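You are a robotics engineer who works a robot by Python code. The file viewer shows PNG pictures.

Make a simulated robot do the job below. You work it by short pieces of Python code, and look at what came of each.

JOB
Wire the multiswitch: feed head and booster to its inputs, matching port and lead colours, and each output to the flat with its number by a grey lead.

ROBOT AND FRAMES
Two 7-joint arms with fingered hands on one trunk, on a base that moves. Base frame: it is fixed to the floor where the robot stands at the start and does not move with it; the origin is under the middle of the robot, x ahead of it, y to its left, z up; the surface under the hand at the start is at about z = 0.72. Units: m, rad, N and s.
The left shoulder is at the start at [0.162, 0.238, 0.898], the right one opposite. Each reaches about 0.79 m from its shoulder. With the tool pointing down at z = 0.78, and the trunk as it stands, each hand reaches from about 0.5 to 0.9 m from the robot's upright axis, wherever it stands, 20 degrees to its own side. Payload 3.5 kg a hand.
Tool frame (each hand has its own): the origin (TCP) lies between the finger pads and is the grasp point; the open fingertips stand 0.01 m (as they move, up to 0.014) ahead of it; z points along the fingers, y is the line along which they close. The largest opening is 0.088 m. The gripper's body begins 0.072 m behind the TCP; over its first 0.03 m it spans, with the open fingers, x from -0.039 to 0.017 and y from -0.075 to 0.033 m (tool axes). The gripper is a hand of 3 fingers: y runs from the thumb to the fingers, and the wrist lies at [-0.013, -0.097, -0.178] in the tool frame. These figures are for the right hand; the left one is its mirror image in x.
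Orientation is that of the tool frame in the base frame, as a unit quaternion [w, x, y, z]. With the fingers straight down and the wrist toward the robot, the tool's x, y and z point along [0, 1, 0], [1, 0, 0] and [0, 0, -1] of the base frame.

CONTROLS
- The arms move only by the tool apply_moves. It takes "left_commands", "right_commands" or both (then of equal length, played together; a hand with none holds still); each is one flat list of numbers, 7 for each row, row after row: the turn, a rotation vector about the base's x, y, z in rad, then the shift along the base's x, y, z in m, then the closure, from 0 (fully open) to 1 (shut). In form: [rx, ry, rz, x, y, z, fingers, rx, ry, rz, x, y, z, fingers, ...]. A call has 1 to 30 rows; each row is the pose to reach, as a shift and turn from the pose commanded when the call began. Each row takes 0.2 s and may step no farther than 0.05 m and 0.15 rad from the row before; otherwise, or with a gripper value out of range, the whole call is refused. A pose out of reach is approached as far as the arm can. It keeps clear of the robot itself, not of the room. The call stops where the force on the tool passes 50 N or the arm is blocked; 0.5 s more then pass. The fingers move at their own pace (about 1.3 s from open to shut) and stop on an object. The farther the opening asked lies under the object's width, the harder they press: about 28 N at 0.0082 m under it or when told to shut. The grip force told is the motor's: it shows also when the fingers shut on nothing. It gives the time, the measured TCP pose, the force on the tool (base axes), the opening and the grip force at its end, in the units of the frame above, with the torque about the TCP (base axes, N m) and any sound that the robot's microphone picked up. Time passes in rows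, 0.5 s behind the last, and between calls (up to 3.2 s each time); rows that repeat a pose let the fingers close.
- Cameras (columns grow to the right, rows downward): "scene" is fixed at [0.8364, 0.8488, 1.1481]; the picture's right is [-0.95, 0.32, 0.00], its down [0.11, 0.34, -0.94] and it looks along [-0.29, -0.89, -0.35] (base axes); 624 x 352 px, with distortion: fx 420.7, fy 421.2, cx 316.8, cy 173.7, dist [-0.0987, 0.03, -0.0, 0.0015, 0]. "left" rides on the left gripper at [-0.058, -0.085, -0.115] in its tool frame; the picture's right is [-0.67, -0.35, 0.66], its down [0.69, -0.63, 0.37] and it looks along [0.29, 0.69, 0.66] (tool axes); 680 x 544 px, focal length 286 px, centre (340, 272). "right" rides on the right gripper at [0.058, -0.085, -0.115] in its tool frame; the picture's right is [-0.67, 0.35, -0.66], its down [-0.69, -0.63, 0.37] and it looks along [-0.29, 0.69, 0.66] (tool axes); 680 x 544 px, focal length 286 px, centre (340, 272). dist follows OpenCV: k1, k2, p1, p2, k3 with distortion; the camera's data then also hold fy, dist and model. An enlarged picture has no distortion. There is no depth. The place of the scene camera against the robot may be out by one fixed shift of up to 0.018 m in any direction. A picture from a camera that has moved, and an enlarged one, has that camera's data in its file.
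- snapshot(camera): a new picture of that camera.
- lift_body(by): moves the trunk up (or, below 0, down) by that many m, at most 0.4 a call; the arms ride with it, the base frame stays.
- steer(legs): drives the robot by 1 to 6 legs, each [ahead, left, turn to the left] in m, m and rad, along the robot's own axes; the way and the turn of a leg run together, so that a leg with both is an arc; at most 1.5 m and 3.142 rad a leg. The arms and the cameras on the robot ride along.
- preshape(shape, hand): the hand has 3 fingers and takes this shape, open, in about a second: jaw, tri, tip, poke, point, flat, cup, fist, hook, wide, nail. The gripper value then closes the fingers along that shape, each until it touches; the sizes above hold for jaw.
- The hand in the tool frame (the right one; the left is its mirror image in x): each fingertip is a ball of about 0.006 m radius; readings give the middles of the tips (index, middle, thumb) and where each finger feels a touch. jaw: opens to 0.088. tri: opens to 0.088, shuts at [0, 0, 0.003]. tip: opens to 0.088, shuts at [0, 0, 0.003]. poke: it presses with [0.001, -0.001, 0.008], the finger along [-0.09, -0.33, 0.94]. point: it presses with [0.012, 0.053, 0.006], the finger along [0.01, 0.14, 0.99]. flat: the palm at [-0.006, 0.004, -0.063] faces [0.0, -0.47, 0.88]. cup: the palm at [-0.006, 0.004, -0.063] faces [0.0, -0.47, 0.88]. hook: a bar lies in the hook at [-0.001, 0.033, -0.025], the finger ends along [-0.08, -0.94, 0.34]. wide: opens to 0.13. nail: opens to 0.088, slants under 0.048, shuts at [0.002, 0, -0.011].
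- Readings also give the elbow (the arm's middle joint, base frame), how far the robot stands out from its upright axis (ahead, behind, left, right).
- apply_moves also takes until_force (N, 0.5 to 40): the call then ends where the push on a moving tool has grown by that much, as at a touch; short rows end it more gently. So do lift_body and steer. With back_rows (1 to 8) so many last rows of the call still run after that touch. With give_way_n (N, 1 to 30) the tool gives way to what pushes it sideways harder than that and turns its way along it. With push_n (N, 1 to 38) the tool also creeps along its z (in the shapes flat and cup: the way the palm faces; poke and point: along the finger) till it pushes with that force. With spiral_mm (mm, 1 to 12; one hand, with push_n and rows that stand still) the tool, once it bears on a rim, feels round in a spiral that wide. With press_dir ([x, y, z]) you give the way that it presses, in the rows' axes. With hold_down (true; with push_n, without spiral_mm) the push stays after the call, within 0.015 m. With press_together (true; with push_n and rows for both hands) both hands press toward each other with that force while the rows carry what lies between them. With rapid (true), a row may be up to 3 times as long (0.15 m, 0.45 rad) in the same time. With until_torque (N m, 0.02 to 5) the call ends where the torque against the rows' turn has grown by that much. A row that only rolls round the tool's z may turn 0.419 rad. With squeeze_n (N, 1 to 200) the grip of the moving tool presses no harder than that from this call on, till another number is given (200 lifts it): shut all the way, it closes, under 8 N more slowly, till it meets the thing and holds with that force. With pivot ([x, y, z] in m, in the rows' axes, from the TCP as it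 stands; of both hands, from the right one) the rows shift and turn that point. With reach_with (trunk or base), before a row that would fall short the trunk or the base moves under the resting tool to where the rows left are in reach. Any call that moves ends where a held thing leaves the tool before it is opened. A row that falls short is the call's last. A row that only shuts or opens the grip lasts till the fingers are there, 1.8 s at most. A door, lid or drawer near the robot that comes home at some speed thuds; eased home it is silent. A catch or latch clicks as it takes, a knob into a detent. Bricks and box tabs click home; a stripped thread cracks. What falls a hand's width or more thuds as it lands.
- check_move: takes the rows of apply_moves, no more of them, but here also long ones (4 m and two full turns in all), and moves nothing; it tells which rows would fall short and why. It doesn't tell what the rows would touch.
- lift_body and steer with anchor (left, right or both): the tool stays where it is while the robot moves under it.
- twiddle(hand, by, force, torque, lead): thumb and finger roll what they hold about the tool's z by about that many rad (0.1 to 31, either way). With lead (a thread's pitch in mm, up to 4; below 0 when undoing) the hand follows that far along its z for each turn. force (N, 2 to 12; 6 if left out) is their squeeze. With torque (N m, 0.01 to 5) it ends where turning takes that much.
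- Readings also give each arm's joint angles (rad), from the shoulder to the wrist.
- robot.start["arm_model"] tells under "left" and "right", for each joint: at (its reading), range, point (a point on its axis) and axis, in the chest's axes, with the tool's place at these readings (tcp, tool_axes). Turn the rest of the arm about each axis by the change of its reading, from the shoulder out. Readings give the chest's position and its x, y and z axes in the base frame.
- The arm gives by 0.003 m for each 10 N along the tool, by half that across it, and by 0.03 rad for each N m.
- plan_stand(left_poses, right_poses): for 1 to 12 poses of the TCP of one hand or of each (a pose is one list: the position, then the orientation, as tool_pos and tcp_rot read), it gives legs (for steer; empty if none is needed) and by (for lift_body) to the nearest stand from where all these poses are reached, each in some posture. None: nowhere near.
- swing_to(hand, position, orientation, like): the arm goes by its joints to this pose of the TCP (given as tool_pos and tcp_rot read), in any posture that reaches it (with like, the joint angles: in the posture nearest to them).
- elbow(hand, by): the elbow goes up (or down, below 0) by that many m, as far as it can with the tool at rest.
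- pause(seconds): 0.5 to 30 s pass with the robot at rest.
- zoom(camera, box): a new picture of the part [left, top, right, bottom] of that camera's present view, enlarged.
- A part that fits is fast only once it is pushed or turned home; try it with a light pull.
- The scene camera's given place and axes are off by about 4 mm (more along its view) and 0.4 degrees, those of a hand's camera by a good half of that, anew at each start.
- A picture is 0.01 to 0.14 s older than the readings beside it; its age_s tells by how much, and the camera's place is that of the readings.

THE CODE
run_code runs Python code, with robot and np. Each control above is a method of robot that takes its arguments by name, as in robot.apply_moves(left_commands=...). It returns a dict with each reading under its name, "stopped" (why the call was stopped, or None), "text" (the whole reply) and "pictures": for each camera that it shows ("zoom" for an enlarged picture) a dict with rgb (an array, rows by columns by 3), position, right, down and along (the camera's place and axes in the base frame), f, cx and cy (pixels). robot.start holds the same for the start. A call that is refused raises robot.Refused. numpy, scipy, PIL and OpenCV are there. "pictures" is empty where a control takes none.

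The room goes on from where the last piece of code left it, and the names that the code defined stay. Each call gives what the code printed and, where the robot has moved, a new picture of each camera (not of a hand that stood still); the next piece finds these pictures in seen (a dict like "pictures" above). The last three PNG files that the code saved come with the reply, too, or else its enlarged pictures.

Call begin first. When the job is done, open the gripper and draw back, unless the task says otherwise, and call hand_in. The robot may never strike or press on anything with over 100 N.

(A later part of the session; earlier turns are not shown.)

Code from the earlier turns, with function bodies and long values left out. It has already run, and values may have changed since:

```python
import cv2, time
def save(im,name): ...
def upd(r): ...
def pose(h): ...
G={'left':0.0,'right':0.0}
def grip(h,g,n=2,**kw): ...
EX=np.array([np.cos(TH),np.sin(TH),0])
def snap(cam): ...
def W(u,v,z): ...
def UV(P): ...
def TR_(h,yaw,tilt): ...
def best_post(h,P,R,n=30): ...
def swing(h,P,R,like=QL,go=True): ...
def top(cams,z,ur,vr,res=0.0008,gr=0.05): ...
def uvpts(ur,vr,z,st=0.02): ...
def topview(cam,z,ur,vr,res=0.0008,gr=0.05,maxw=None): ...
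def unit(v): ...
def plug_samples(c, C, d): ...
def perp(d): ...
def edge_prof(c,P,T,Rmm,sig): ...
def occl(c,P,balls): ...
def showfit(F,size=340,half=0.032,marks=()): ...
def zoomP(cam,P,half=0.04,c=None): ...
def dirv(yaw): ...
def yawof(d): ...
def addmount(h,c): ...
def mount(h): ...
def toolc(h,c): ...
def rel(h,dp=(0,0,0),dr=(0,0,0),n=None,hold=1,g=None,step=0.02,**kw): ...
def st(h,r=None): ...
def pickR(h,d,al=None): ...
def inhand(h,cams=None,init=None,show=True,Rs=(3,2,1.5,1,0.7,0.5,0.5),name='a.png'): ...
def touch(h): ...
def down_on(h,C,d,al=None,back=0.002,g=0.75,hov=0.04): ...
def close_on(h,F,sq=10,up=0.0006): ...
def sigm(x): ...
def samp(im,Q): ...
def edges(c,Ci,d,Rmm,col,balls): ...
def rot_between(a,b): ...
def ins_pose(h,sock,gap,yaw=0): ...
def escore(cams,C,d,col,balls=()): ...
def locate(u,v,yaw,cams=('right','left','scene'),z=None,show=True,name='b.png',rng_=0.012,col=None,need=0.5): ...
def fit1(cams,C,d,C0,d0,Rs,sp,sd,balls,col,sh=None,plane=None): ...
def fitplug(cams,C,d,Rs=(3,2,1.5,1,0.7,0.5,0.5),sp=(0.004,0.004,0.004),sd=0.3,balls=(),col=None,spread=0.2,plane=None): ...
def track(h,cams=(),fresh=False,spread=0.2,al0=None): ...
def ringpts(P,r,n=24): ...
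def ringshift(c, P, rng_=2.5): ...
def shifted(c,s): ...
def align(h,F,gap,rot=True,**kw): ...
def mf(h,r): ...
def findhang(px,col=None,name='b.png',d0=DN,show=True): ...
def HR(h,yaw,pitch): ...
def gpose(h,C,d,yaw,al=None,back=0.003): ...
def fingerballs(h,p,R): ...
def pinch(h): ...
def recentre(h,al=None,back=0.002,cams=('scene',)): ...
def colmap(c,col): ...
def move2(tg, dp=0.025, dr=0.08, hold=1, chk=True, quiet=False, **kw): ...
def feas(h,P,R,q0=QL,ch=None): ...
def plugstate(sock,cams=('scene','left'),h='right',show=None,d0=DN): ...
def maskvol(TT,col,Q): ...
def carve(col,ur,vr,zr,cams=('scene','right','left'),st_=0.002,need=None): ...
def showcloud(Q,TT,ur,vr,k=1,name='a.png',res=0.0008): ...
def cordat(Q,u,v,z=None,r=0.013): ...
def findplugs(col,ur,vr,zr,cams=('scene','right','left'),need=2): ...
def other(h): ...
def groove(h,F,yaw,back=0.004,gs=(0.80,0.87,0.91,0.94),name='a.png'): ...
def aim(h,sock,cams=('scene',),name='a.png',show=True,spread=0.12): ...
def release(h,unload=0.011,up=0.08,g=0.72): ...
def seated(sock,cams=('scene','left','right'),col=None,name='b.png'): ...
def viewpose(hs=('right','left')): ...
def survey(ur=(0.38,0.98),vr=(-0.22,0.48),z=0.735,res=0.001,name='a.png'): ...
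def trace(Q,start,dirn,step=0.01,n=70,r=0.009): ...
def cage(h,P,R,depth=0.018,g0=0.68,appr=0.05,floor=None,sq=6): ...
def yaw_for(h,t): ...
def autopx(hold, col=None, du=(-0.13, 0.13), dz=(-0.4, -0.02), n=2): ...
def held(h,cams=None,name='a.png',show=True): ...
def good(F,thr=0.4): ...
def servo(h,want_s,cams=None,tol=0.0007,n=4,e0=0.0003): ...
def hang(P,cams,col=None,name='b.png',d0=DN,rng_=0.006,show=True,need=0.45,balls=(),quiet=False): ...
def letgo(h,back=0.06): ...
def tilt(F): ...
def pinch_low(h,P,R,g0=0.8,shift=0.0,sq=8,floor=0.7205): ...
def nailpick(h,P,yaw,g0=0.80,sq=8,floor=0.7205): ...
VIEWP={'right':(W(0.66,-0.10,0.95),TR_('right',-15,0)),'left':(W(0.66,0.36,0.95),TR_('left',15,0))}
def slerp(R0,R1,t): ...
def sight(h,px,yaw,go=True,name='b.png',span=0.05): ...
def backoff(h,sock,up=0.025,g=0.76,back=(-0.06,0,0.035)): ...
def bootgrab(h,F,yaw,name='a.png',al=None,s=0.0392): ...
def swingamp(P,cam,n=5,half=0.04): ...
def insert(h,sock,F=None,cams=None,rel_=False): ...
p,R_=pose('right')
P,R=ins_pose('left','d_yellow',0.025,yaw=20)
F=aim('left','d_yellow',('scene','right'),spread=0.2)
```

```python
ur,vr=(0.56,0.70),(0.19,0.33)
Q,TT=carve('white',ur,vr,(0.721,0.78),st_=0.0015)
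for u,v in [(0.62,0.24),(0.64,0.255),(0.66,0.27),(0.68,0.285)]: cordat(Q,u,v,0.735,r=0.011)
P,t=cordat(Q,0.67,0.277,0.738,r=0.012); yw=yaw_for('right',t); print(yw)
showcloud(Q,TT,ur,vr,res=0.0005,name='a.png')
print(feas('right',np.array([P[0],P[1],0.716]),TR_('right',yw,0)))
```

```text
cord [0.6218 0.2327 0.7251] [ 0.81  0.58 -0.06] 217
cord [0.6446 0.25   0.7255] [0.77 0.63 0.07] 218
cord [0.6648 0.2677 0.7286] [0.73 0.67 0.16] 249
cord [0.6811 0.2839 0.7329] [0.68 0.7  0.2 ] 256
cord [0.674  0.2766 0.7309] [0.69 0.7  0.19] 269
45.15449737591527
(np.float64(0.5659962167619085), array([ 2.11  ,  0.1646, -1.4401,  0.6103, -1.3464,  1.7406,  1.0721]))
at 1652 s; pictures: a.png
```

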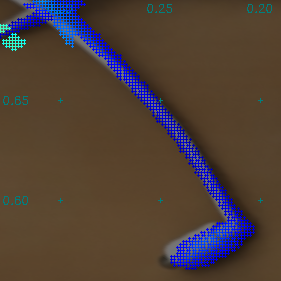

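```python
move2({'left':[(W(0.60,0.58,0.98),TR_('left',15,0))]},dp=0.04,quiet=True)
P,t=cordat(Q,0.668,0.272,0.73,r=0.012)
move2({'right':[(W(0.65,0.20,0.84),TR_('right',38,0))]},dp=0.04,quiet=True)
nailpick('right',P,38)
rel('right',[0,0,0.05],step=0.008)
save(zoomP('scene',W(0.68,0.28,0.76),0.13)['rgb'],'a.png')
```

```text
cord [0.6689 0.2717 0.7296] [0.71 0.68 0.17] 277
down [0.6686 0.2727 0.7157] True
right [0.6695 0.2727 0.7292] F [1.2, -0.1, -0.7] T [0.02, -0.02, -0.01] w 0.0 ff 7.7 tips [0.0031, 0.0039, -0.0103] [0.002, -0.0081, -0.0118]
at 1671 s; pictures: scene, right, left, a.png
```

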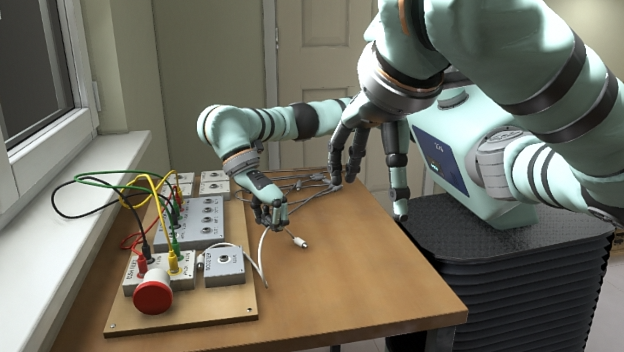

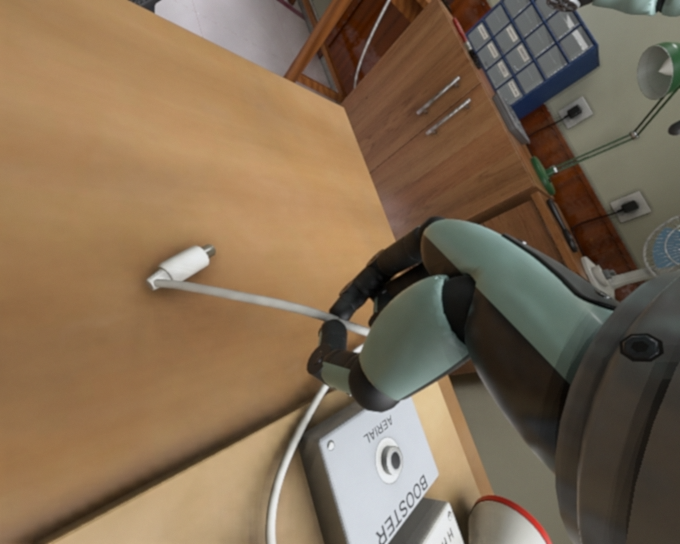

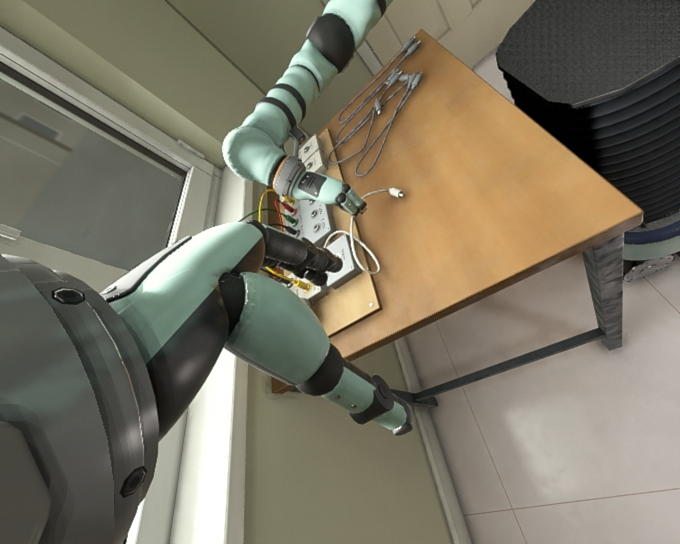

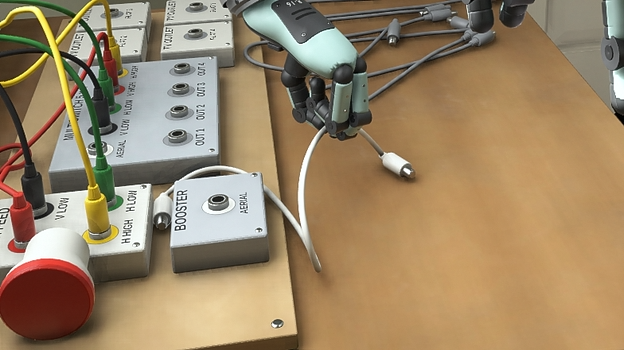

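```python
for zz in (1.14,1.16,1.18): print(feas('right',W(0.66,0.09,zz),HR('right',20,45)))
move2({'right':[(W(0.68,0.26,0.88),HR('right',30,15)),(W(0.70,0.22,0.98),HR('right',22,35)),(W(0.70,0.19,1.06),HR('right',18,45))]},dp=0.009,dr=0.06)
save(zoomP('scene',W(0.74,0.24,0.85),0.18)['rgb'],'a.png')
```

```text
(np.float64(0.6811035232731313), array([ 2.286 ,  0.9454, -0.9548,  0.9743, -0.7957,  1.7348,  1.6854]))
(np.float64(0.6303190363246407), array([ 2.3367,  0.906 , -0.9425,  0.8783, -0.8457,  1.8015,  1.683 ]))
(np.float64(0.5716669092937519), array([ 2.3954,  0.8594, -0.9356,  0.7614, -0.9034,  1.8828,  1.6649]))
right [0.7015 0.1896 1.0599] err 0.0016 0.4 F [-1.2, -0.8, -0.1] q [ 2.04  0.52 -0.38  0.92 -1.48  1.74  1.78]
at 1679 s; pictures: scene, right, a.png
```

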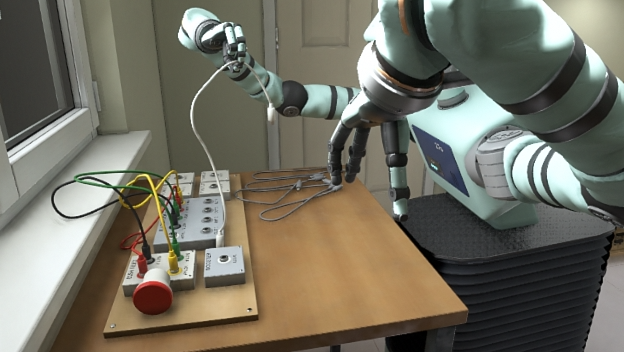

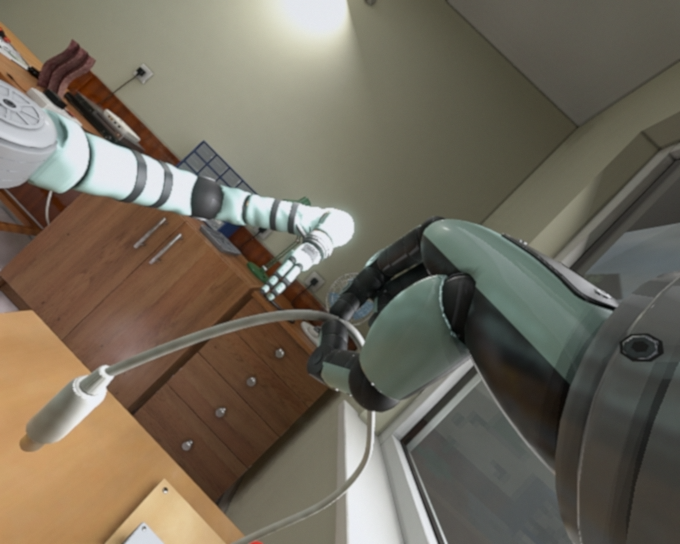

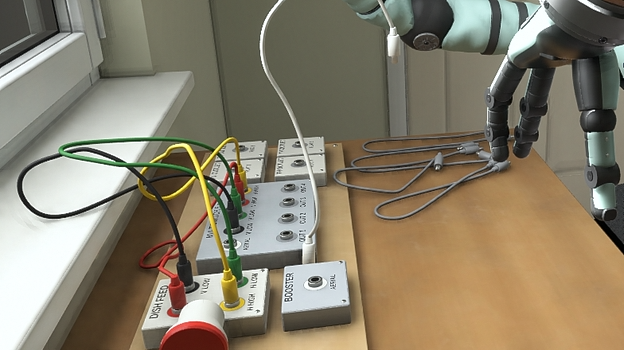

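```python
move2({'right':[(W(0.68,0.18,1.13),HR('right',18,48)),(W(0.635,0.12,1.15),HR('right',22,48))]},dp=0.009,dr=0.06)
move2({'left':[VIEWP['left']]},dp=0.04,quiet=True)
upd(robot.pause(seconds=18))
o=autopx('right',dz=(-0.42,-0.22),n=2)
save(zoomP('scene',W(0.68,0.12,0.85),0.18)['rgb'],'a.png')
```

```text
right [0.6354 0.1195 1.1515] err 0.0016 0.5 F [-0.2, 0.6, -1.2] q [ 2.06  0.65 -0.24  1.11 -1.42  1.8   2.  ]
[([285.0, 127.0], 0.76), ([261.0, 183.0], 0.65)]
at 1704 s; pictures: scene, right, left, a.png
```

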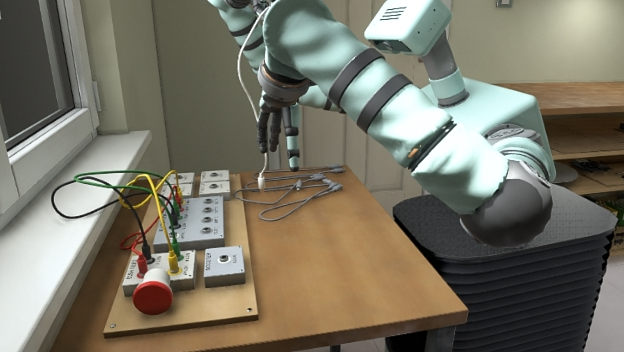

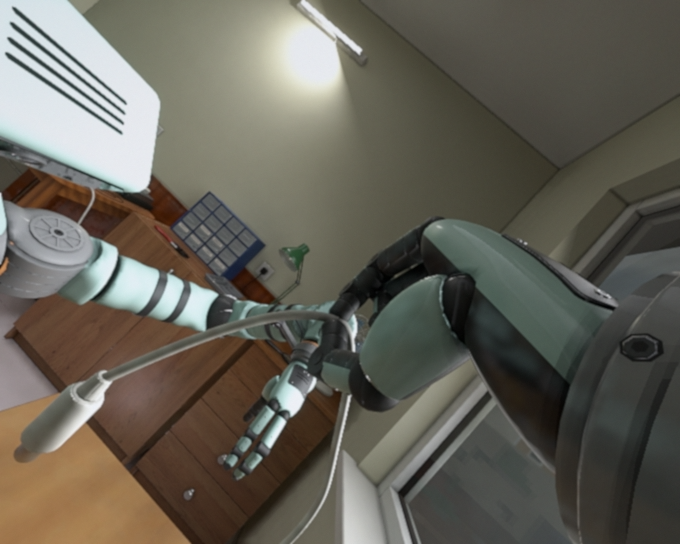

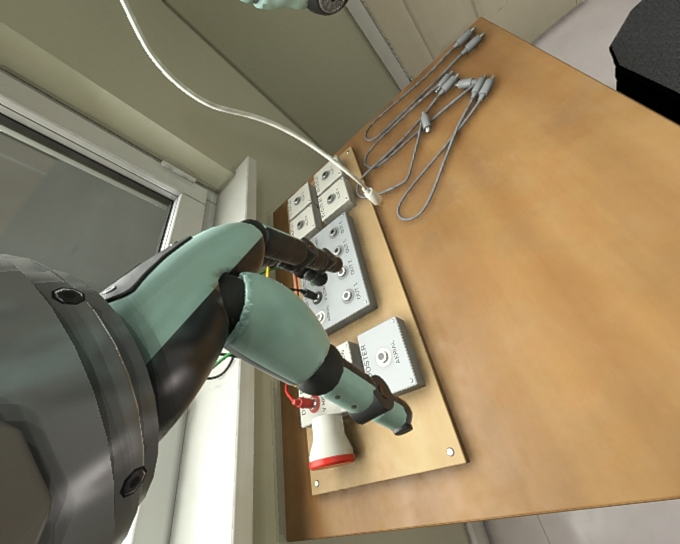

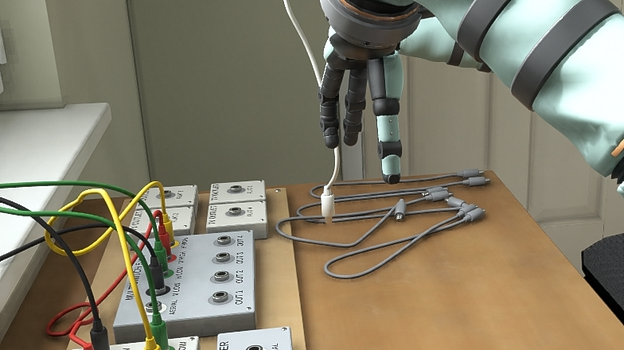

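```python
F=sight('left',o[1][0],-20)
c=zoomP('left',F['C'],0.04); c2=zoomP('scene',F['C'],0.04)
save(np.vstack([np.hstack([cv2.resize(k['rgb'],(480,360)),cv2.resize(np.repeat((colmap(k,'white')*255).astype(np.uint8)[...,None],3,2),(480,360))]) for k in (c,c2)]),'c.png')
```

```text
hang [0.6704 0.1204 0.8163] lean [-0.1  0.7] [0.55 0.45]
at 1708 s; pictures: scene, left, b.png, c.png
```

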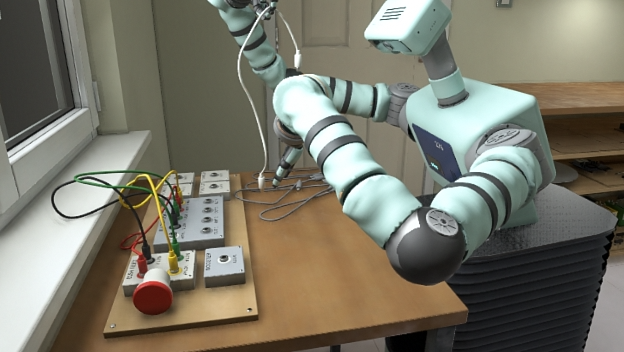

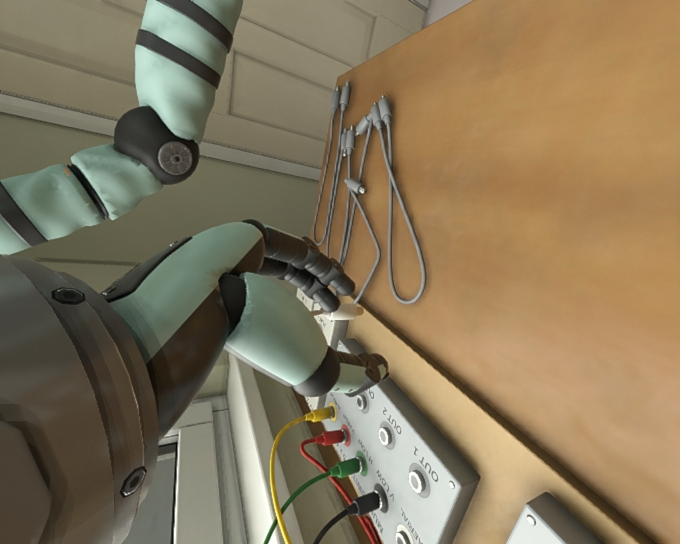

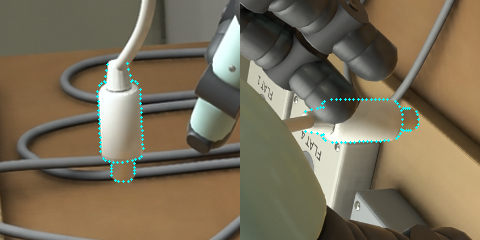

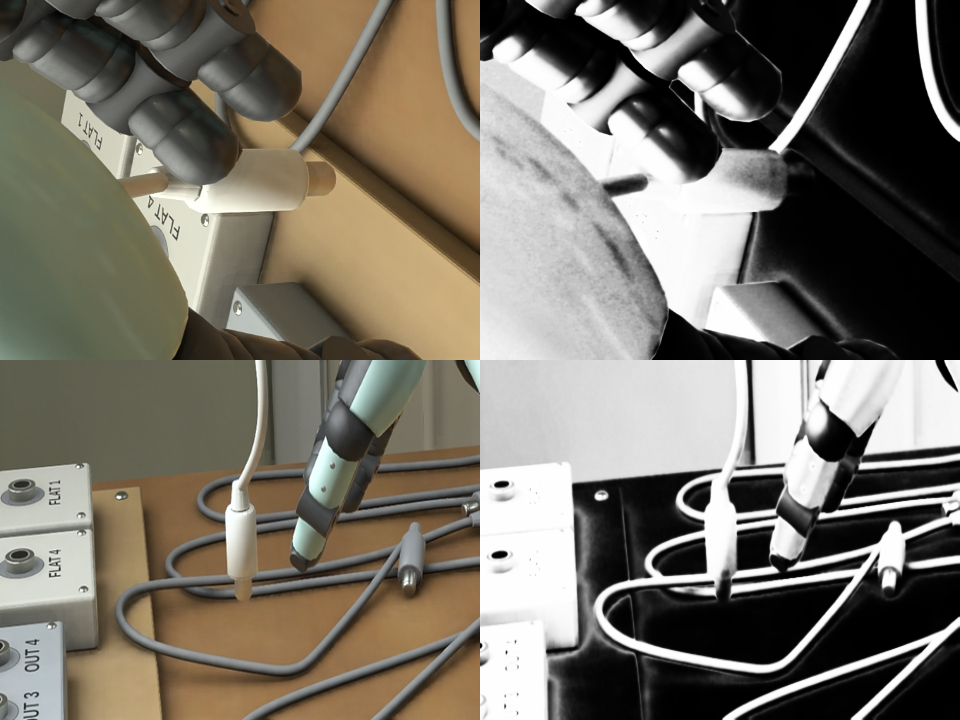

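```python
def colmap(c,col):
    key='_d'+col
    if key not in c:
        lab=cv2.GaussianBlur(cv2.cvtColor(c['rgb'],cv2.COLOR_RGB2LAB).astype(np.float32),(0,0),1.0); L=lab[...,0]; a=lab[...,1]-128; b=lab[...,2]-128; ch=np.hypot(a,b)
        m={'red':lambda:sigm((a-0.55*b-6)/2),'green':lambda:sigm((-a-6)/1.5)*sigm((b-3)/1.5),'yellow':lambda:sigm((b-30-0.8*np.maximum(a,0))/2.5),
           'white':lambda:sigm((L-100)/10)*sigm((24-ch)/2),'grey':lambda:sigm((L-50)/8)*sigm((12-ch)/1.5),'black':lambda:sigm((115-L)/10)*sigm((10-ch)/1.5),'any':lambda:np.ones_like(L)}[col]()
        c[key]=m.astype(np.float32)
    return c[key]
F=bootgrab('left',F,-20)
```

```text
  off [0.  3.6 1.5] [0.57 0.53];  off [2. 3. 0.] [0.58 0.54];
  off [2.  6.1 1.9] [0.56 0.53];  off [3.7 6.3 0.5] [0.5  0.43];  off [5.3 5.9 0.4] [0.45 0.4 ];  off [6.4 5.7 1. ] [0.52 0.45];
hang [0.68   0.0804 0.8164] lean [ 2.5 -0.4] [0.54 0.56]
held alpha 22 side 0 boot xy [1.3 6.3] s 43.2 tips [-8.  2.  7. -0. -0. -3.] 3.1
grasp ok False
at 1731 s; pictures: scene, left, a.png
```

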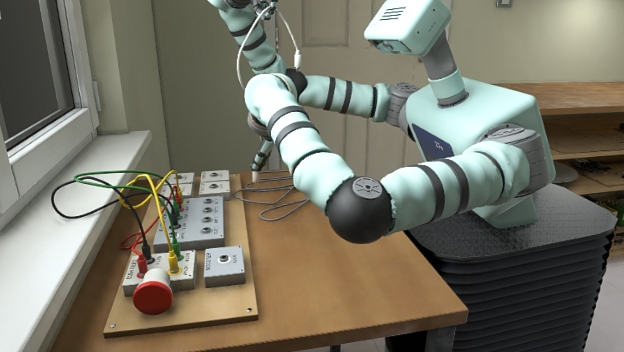

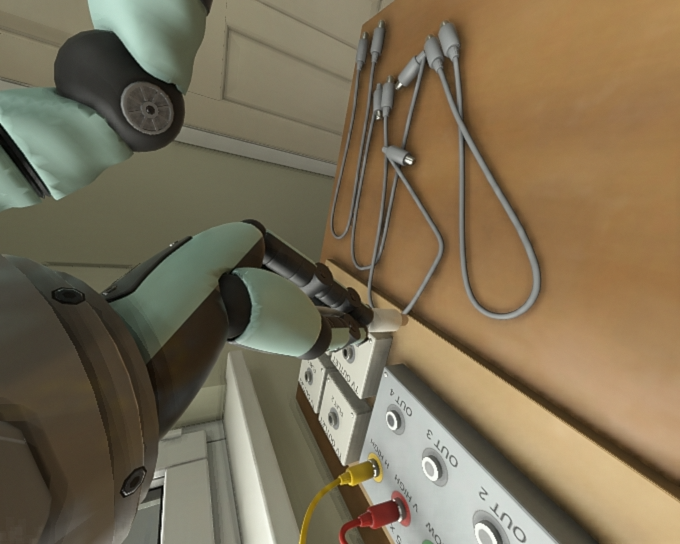

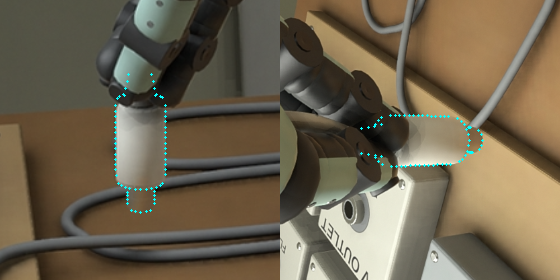

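```python
p=pose('left')[0]
im1=np.hstack([cv2.resize(zoomP('scene',p+[0,0,0.02],0.05)['rgb'],(624,352)),cv2.resize(zoomP('left',p,0.03)['rgb'],(440,352))])
grip('left',0.5,3,squeeze_n=200); upd(robot.pause(seconds=3))
im2=np.hstack([cv2.resize(zoomP('scene',p+[0,0,0.02],0.05)['rgb'],(624,352)),cv2.resize(zoomP('left',p,0.05)['rgb'],(440,352))])
save(np.vstack([im1,im2]),'a.png')
```

```text
at 1736 s; pictures: scene, left, a.png
```

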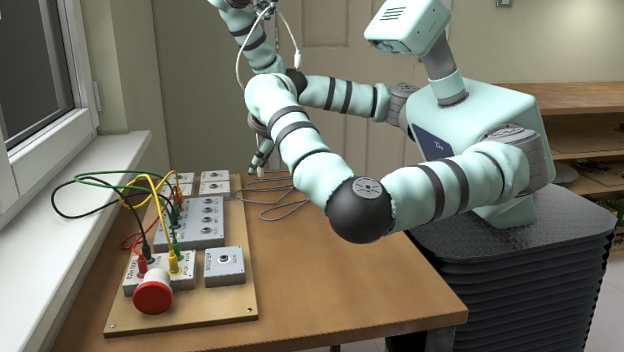

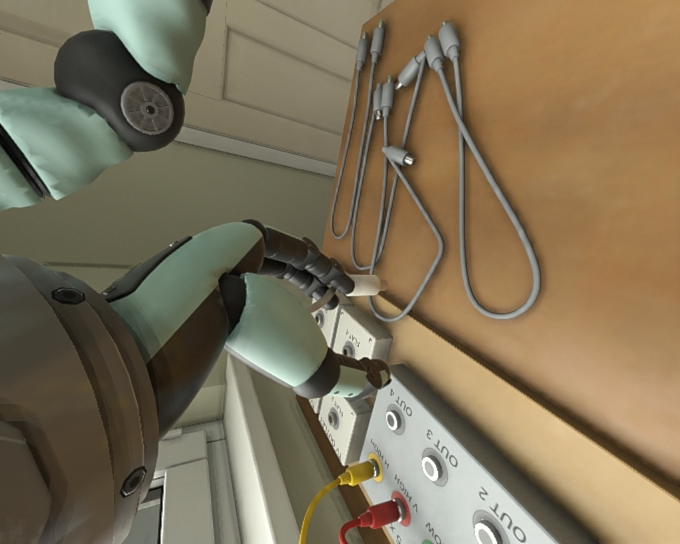

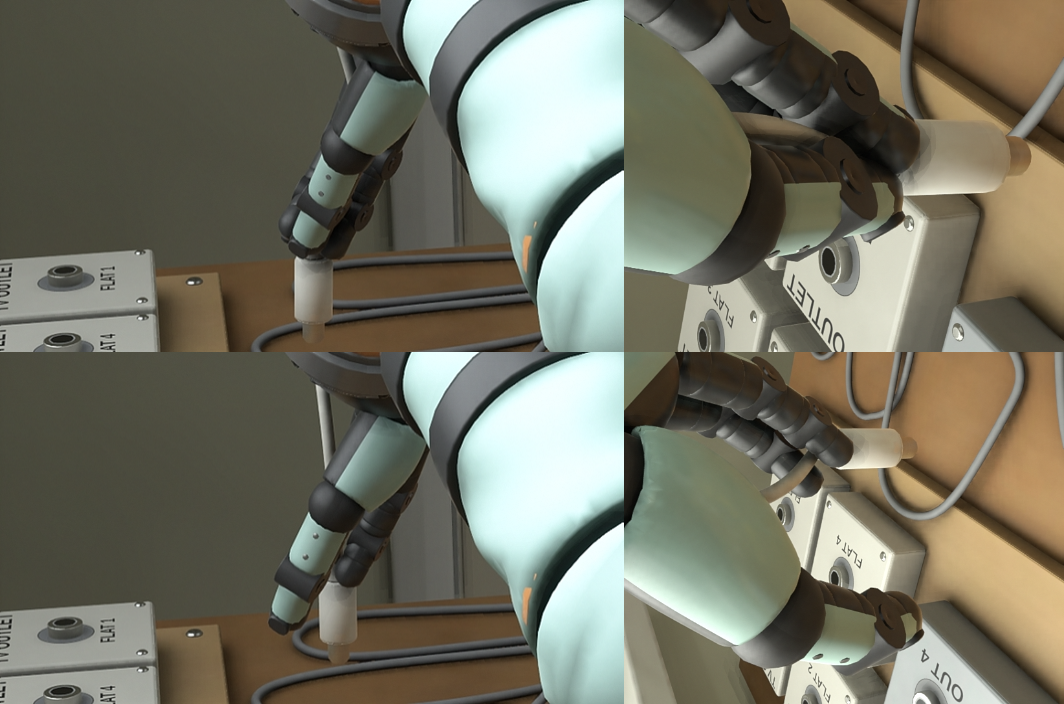

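```python
p,R_=pose('left'); fw=unit(R_[:,2]*[1,1,0])
move2({'left':[(W(0.655,0.135,0.836),R_)]},dp=0.008)
upd(robot.preshape(shape='tip',hand='left')); G['left']=0; upd(robot.pause(seconds=1.0))
im1=np.hstack([cv2.resize(zoomP('scene',p+[0,0,0.02],0.07)['rgb'],(624,352)),cv2.resize(snap('left')['rgb'],(440,352))])
upd(robot.preshape(shape='tri',hand='left')); upd(robot.pause(seconds=2))
im2=np.hstack([cv2.resize(zoomP('scene',p+[0,0,0.02],0.07)['rgb'],(624,352)),cv2.resize(snap('left')['rgb'],(440,352))])
save(np.vstack([im1,im2]),'a.png')
```

```text
left [0.6566 0.1351 0.8354] err 0.0018 0.1 F [0.1, -0.1, 0.4] q [ 1.72  0.89 -0.74  1.89 -1.95  1.49  1.99]
at 1746 s; pictures: scene, left, a.png
```

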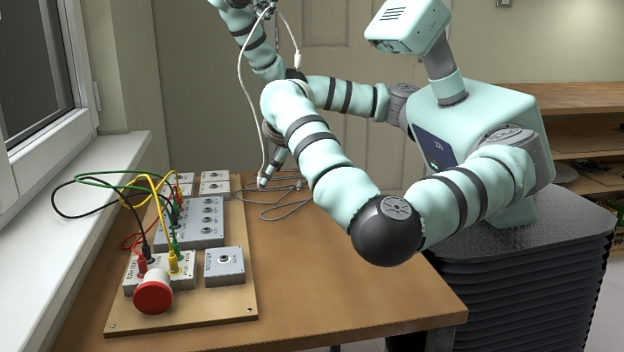

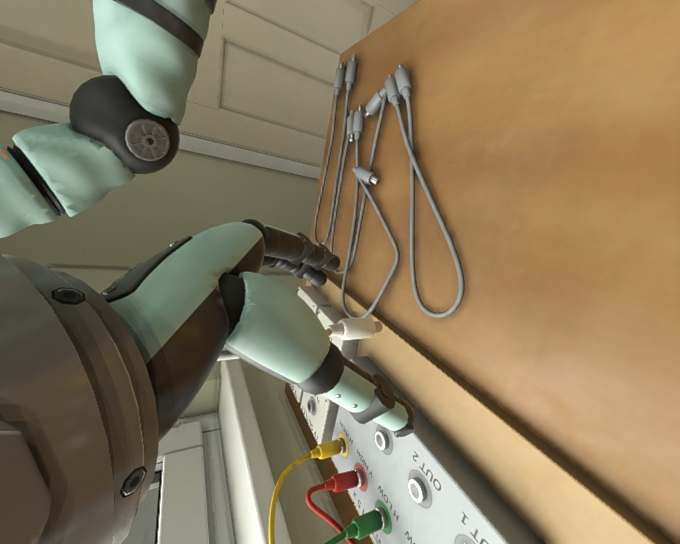

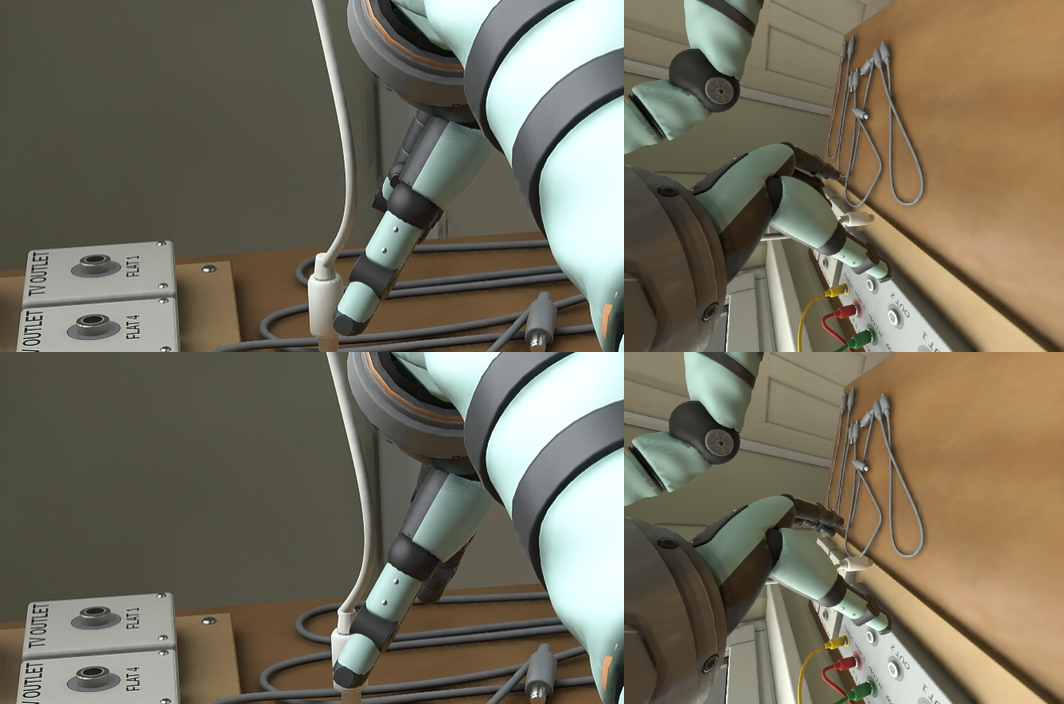

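```python
rel('left',-fw*0.05,step=0.01)
move2({'left':[(W(0.60,0.28,0.86),TR_('left',15,25))]},dp=0.02,quiet=True)
for y in (-20,-35,-45): print(y,feas('right',W(0.65,0.11,1.16),HR('right',y,40)))
move2({'right':[(W(0.65,0.11,1.16),HR('right',-35,40))]},dp=0.01,dr=0.04)
upd(robot.pause(seconds=12))
save(zoomP('scene',W(0.68,0.10,0.87),0.09)['rgb'],'a.png'); save(zoomP('left',W(0.68,0.10,0.87),0.09)['rgb'],'b.png')
```

```text
-20 (np.float64(0.29529301582682876), array([ 2.5417,  1.2742, -1.2337,  1.5894, -0.9949,  0.8681,  2.7067]))
-35 (-1, array([ 2.0626,  0.8235, -0.2494,  1.7183, -2.3143,  1.6641,  2.972 ]))
-45 (np.float64(0.029999999999999805), array([ 2.0678,  0.6763, -0.1521,  1.7892, -2.7424,  1.9739,  2.972 ]))
right [0.6499 0.1104 1.159 ] err 0.0011 0.3 F [-0.1, -0.2, 0.1] q [ 2.07  0.83 -0.24  1.73 -2.32  1.68  3.02]
at 1770 s; pictures: scene, right, left, a.png, b.png
```

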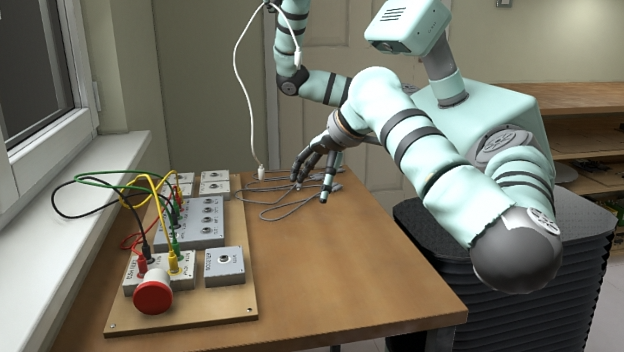

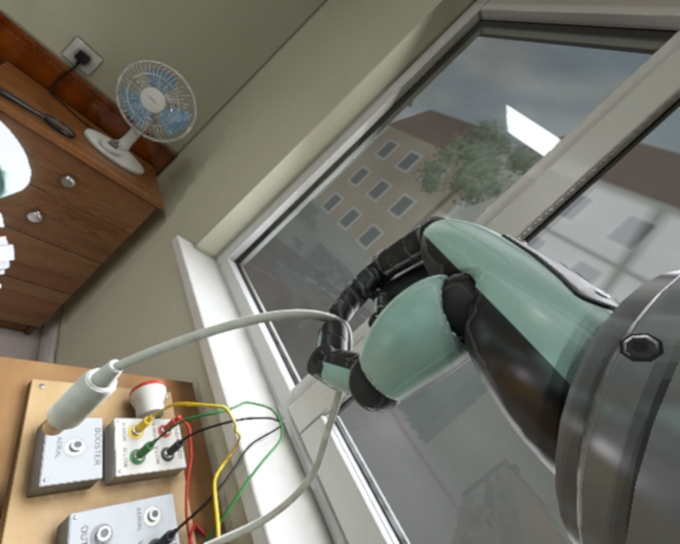

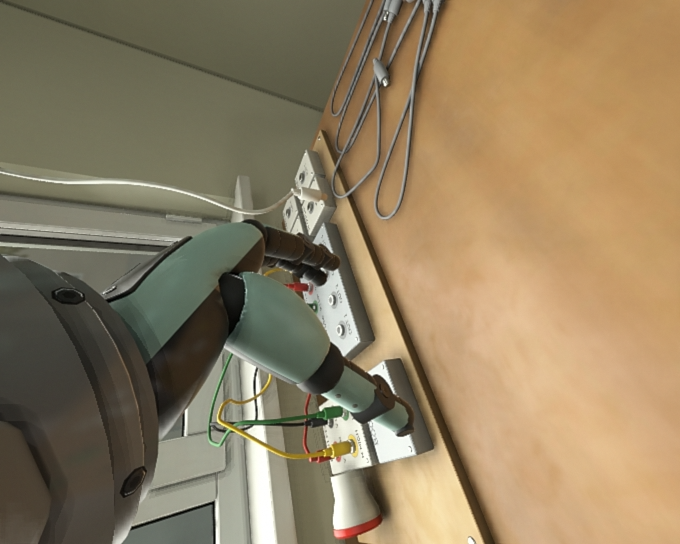

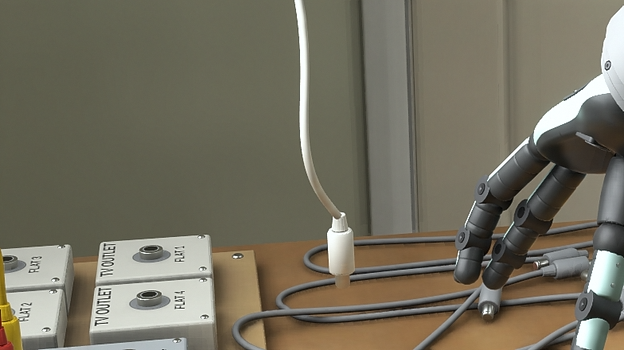

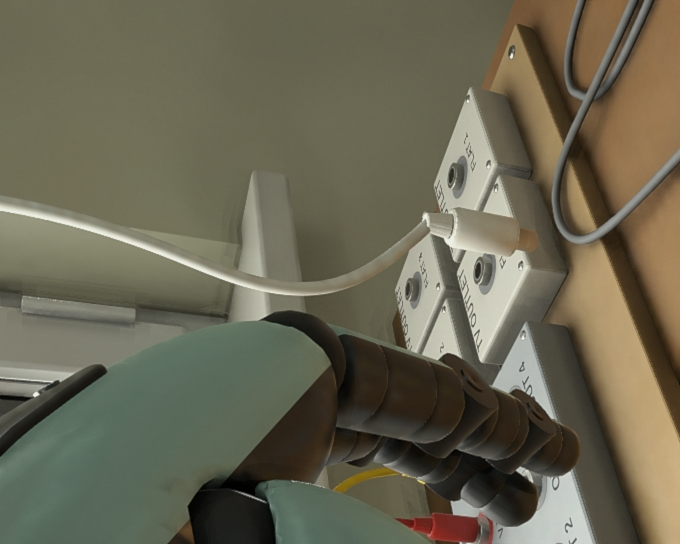

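```python
F=sight('left',np.array([261.,173.]),25,span=0.06)
F=bootgrab('left',F,25)
```

```text
hang [0.6677 0.0839 0.822 ] lean [-0.3  0.5] [0.52 0.53]
  off [-0.9  0.2  0. ] [0.54 0.61];
  off [-0.7 -0.   0. ] [0.55 0.62];
hang [0.674  0.085  0.8204] lean [8.4 7.4] [0.54 0.56]
held alpha 14 side -3 boot xy [1.  3.4] s 42.3 tips [-7. -1.  7.  6. -0. -4.] 4.6
grasp ok False
at 1785 s; pictures: scene, left, b.png, a.png
```

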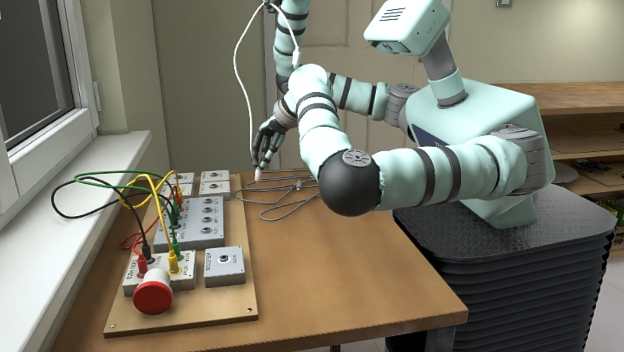

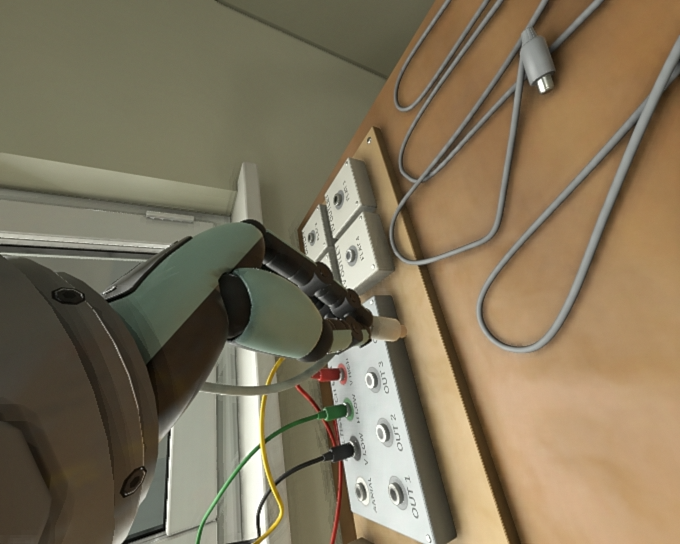

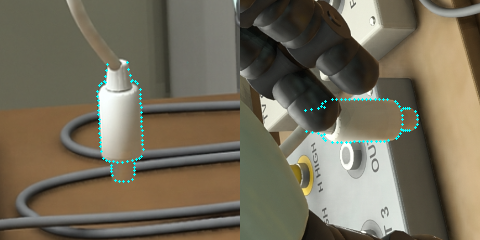

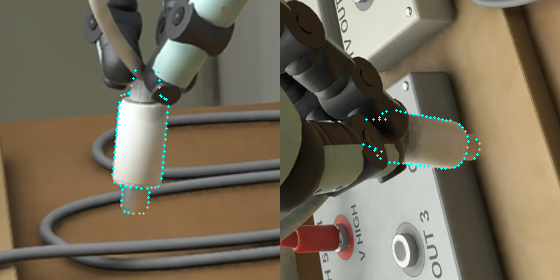

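```python
upd(robot.pause(seconds=2)); F=held('left',('right',),show=False)
p=pose('left')[0]
save(np.hstack([cv2.resize(zoomP('scene',p,0.025)['rgb'],(780,440)),cv2.resize(zoomP('left',p,0.025)['rgb'],(550,440))]),'a.png')
```

```text
hang [0.674  0.0849 0.8202] lean [8.2 7.2] [0.54 0.6 ]
held alpha 15 side -3 boot xy [1.1 3.4] s 42.4 tips [-7. -1.  7.  6. -0. -4.] 4.4
at 1787 s; pictures: scene, a.png
```

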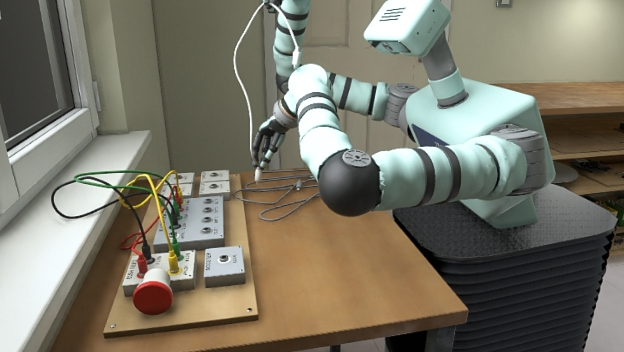

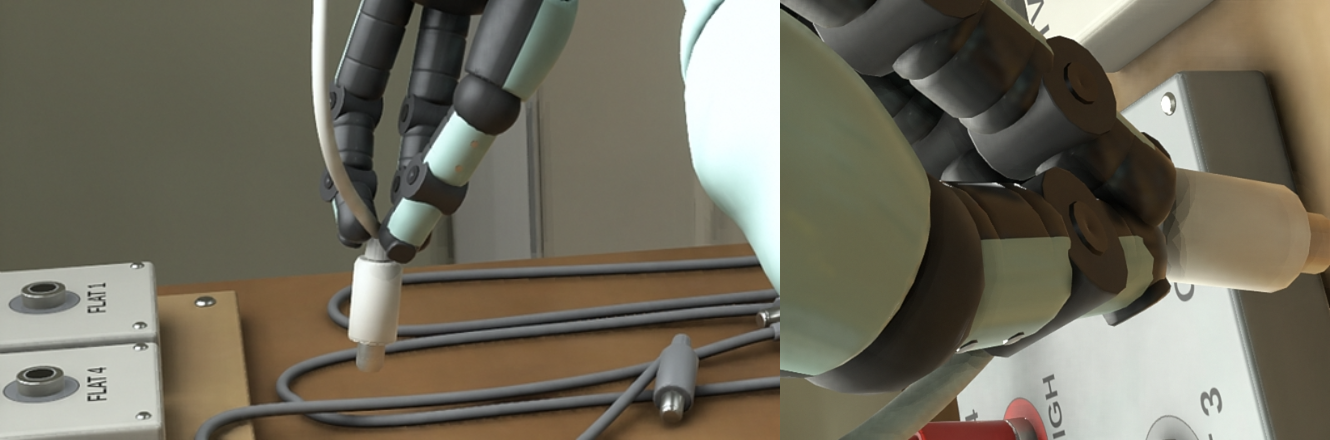

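```python
pl,Rl=pose('left')
P,R=ins_pose('left','m_white',0.028,yaw=20)
move2({'left':[(pl+[0,0.03,0.01],Rl),(W(0.77,0.19,0.86),slerp(Rl,R,0.5)),(P+[0,0,0.012]-EX*0.02,R),(P,R)],
       'right':[(W(0.68,0.03,1.12),HR('right',-25,30)),(W(0.73,0.02,1.06),HR('right',-20,15)),(W(0.77,0.02,1.01),TR_('right',-15,5)),(W(0.78,0.02,0.99),TR_('right',-15,5))]},dp=0.012,dr=0.05)
upd(robot.pause(seconds=1))
F=aim('left','m_white',('scene','right'),spread=0.2); st('left')
```

```text
left [0.8433 0.2093 0.832 ] err 0.0031 0.1 F [-1.1, -0.4, 1.5] q [ 1.83  0.77 -0.74  1.18 -2.15  1.49  2.14]
right [0.78   0.0204 0.9904] err 0.0005 0.4 F [0.3, 0.6, 0.0] q [ 2.16  0.86 -0.75  1.02 -2.08  2.01  1.9 ]
t 1794.1 tip-sock [ 0.2  2.1 27.4] lean [2.7 2.7] alpha 11 side -4 [-4.   1.1 23.6] [0.58 0.56 0.6 ] [99, 19, 17]
left [0.8435 0.2093 0.8318] F [-0.8, -0.3, -0.8] T [-0.03, 0.01, -0.02] w 0.0 ff 4.8 tips [-0.0072, -0.0013, 0.0021] [-0.0004, -0.0062, 0.0033]
at 1794 s; pictures: scene, right, left, a.png
```

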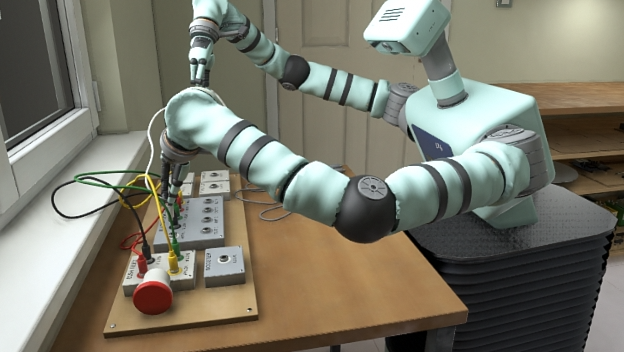

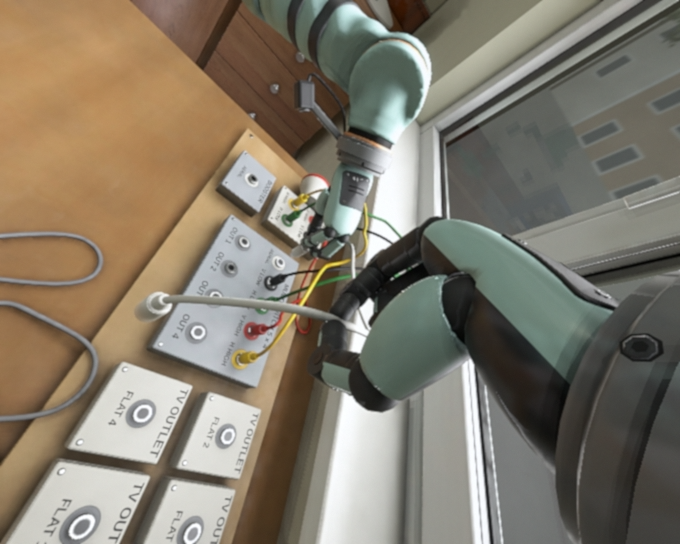

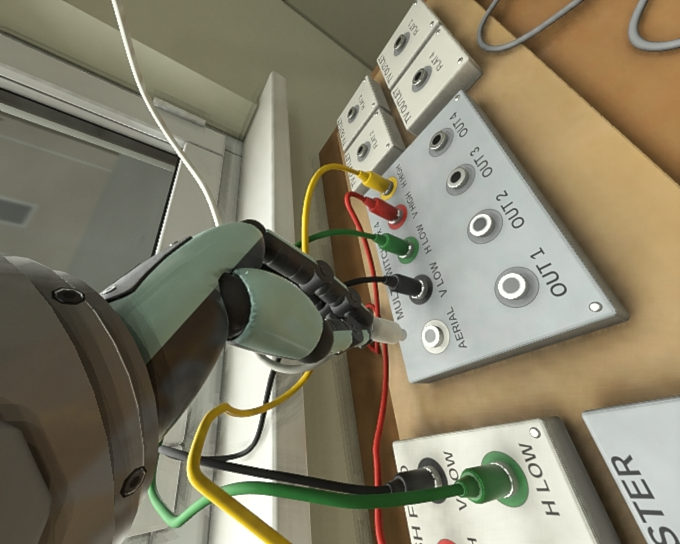

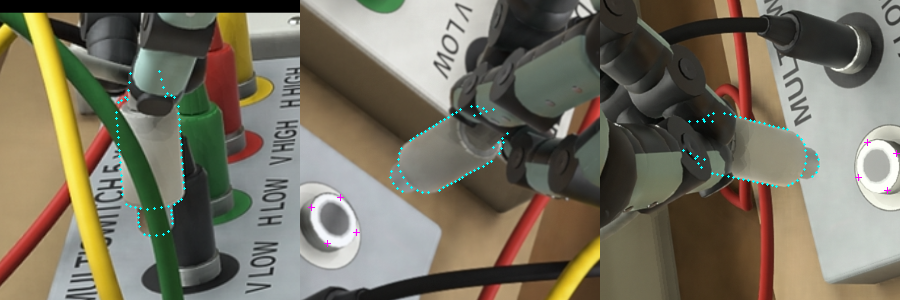

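```python
insert('left','m_white',F)
```

```text
t 1796.5 tip-sock [-0.5  1.   3.7] lean [-0.3  0.6] alpha 11 side -5 [-3.1  2.2 25.7] [0.45 0.27 0.4 ] [99, 14, 11]
t 1797.3 tip-sock [ 0.3 -0.6  4.3] lean [0.1 0.4] alpha 11 side -5 [-4.   0.9 23.2] [0.52 0.26 0.43] [99, 13, 15]
t 1800.2 tip-sock [-0.3  0.1 -2. ] lean [-0.   0.7] alpha 11 side -5 [-3.2  1.6 23.5] [0.48 0.35 0.52] [99, 10, 13]
t 1801.6 tip-sock [-0.  -2.2 -4.7] lean [0.2 0.4] alpha 11 side -5 [-3.   1.6 23.2] [0.45 0.3  0.49] [99, 8, 11]
-1.2:2 -3.7:4 -4.3:5 -6.4:7 -6.2:9 -8.3:11 -11.7:9* heard: snap -12.0:10 -12.5:13 -12.9:16 [ 0.2  1.2 15.7]
at 1805 s; pictures: scene, left, c.png
```

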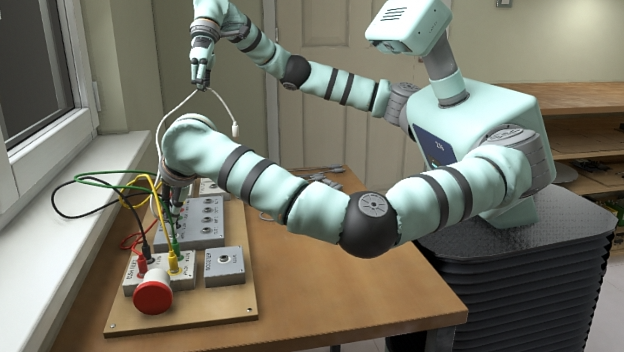

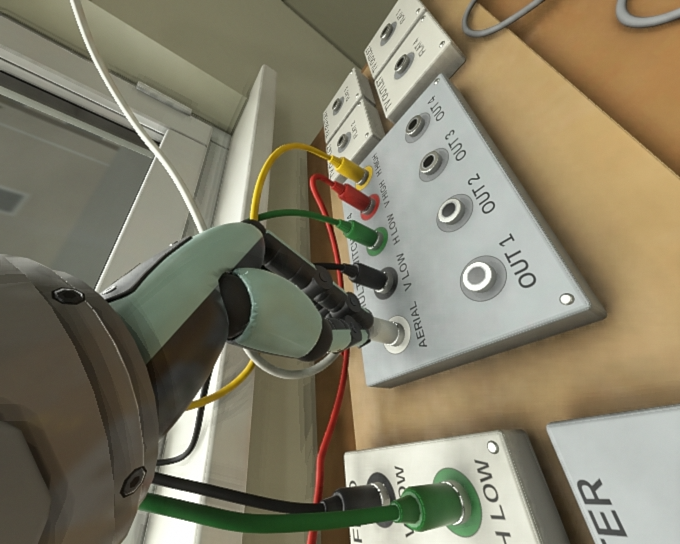

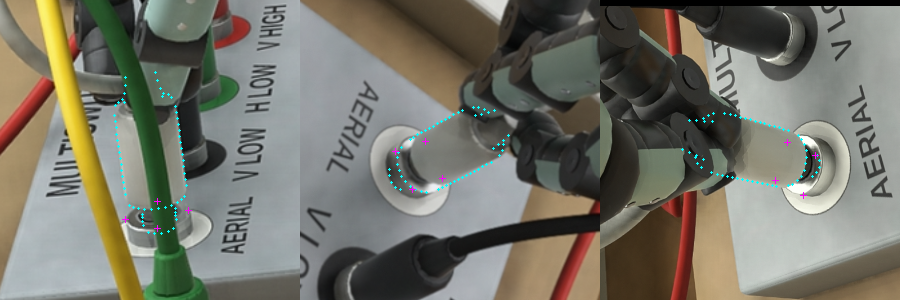

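```python
backoff('left','m_white')
move2({'left':[(W(0.62,0.28,0.89),TR_('left',0,25))]},dp=0.03,quiet=True)
move2({'right':[(W(0.74,0.12,0.93),HR('right',-15,40))]},dp=0.015,dr=0.06)
upd(robot.pause(seconds=8))
o=autopx('right',dz=(-0.15,-0.04),n=2)
save(zoomP('scene',W(0.72,0.12,0.86),0.12)['rgb'],'a.png')
```

```text
left [0.8453 0.21   0.8212] F [0.5, -0.1, 0.2] T [0.01, 0.0, 0.02] w 0.0215 ff 0.0 tips [-0.007, 0.0171, 0.0036] [0.0001, -0.0186, 0.0025]  
left [0.7864 0.2097 0.8549] F [0.6, -1.3, 0.2] T [0.0, 0.02, 0.01] w 0.0215 ff 0.0 tips [-0.007, 0.0171, 0.0036] [0.0001, -0.0186, 0.0025]  
hang [0.848  0.2083 0.7734] lean [-0.9  1.4] [0.56 0.38 0.44]
m_white gap -0.8
right [0.7381 0.1189 0.9299] err 0.0022 0.5 F [0.1, -0.1, -0.5] q [ 1.5   0.64 -0.18  1.62 -1.98  1.39  2.36]
[([171.0, 181.0], 0.72), ([257.0, 176.0], 0.62)]
at 1828 s; pictures: scene, right, left, c.png, a.png
```

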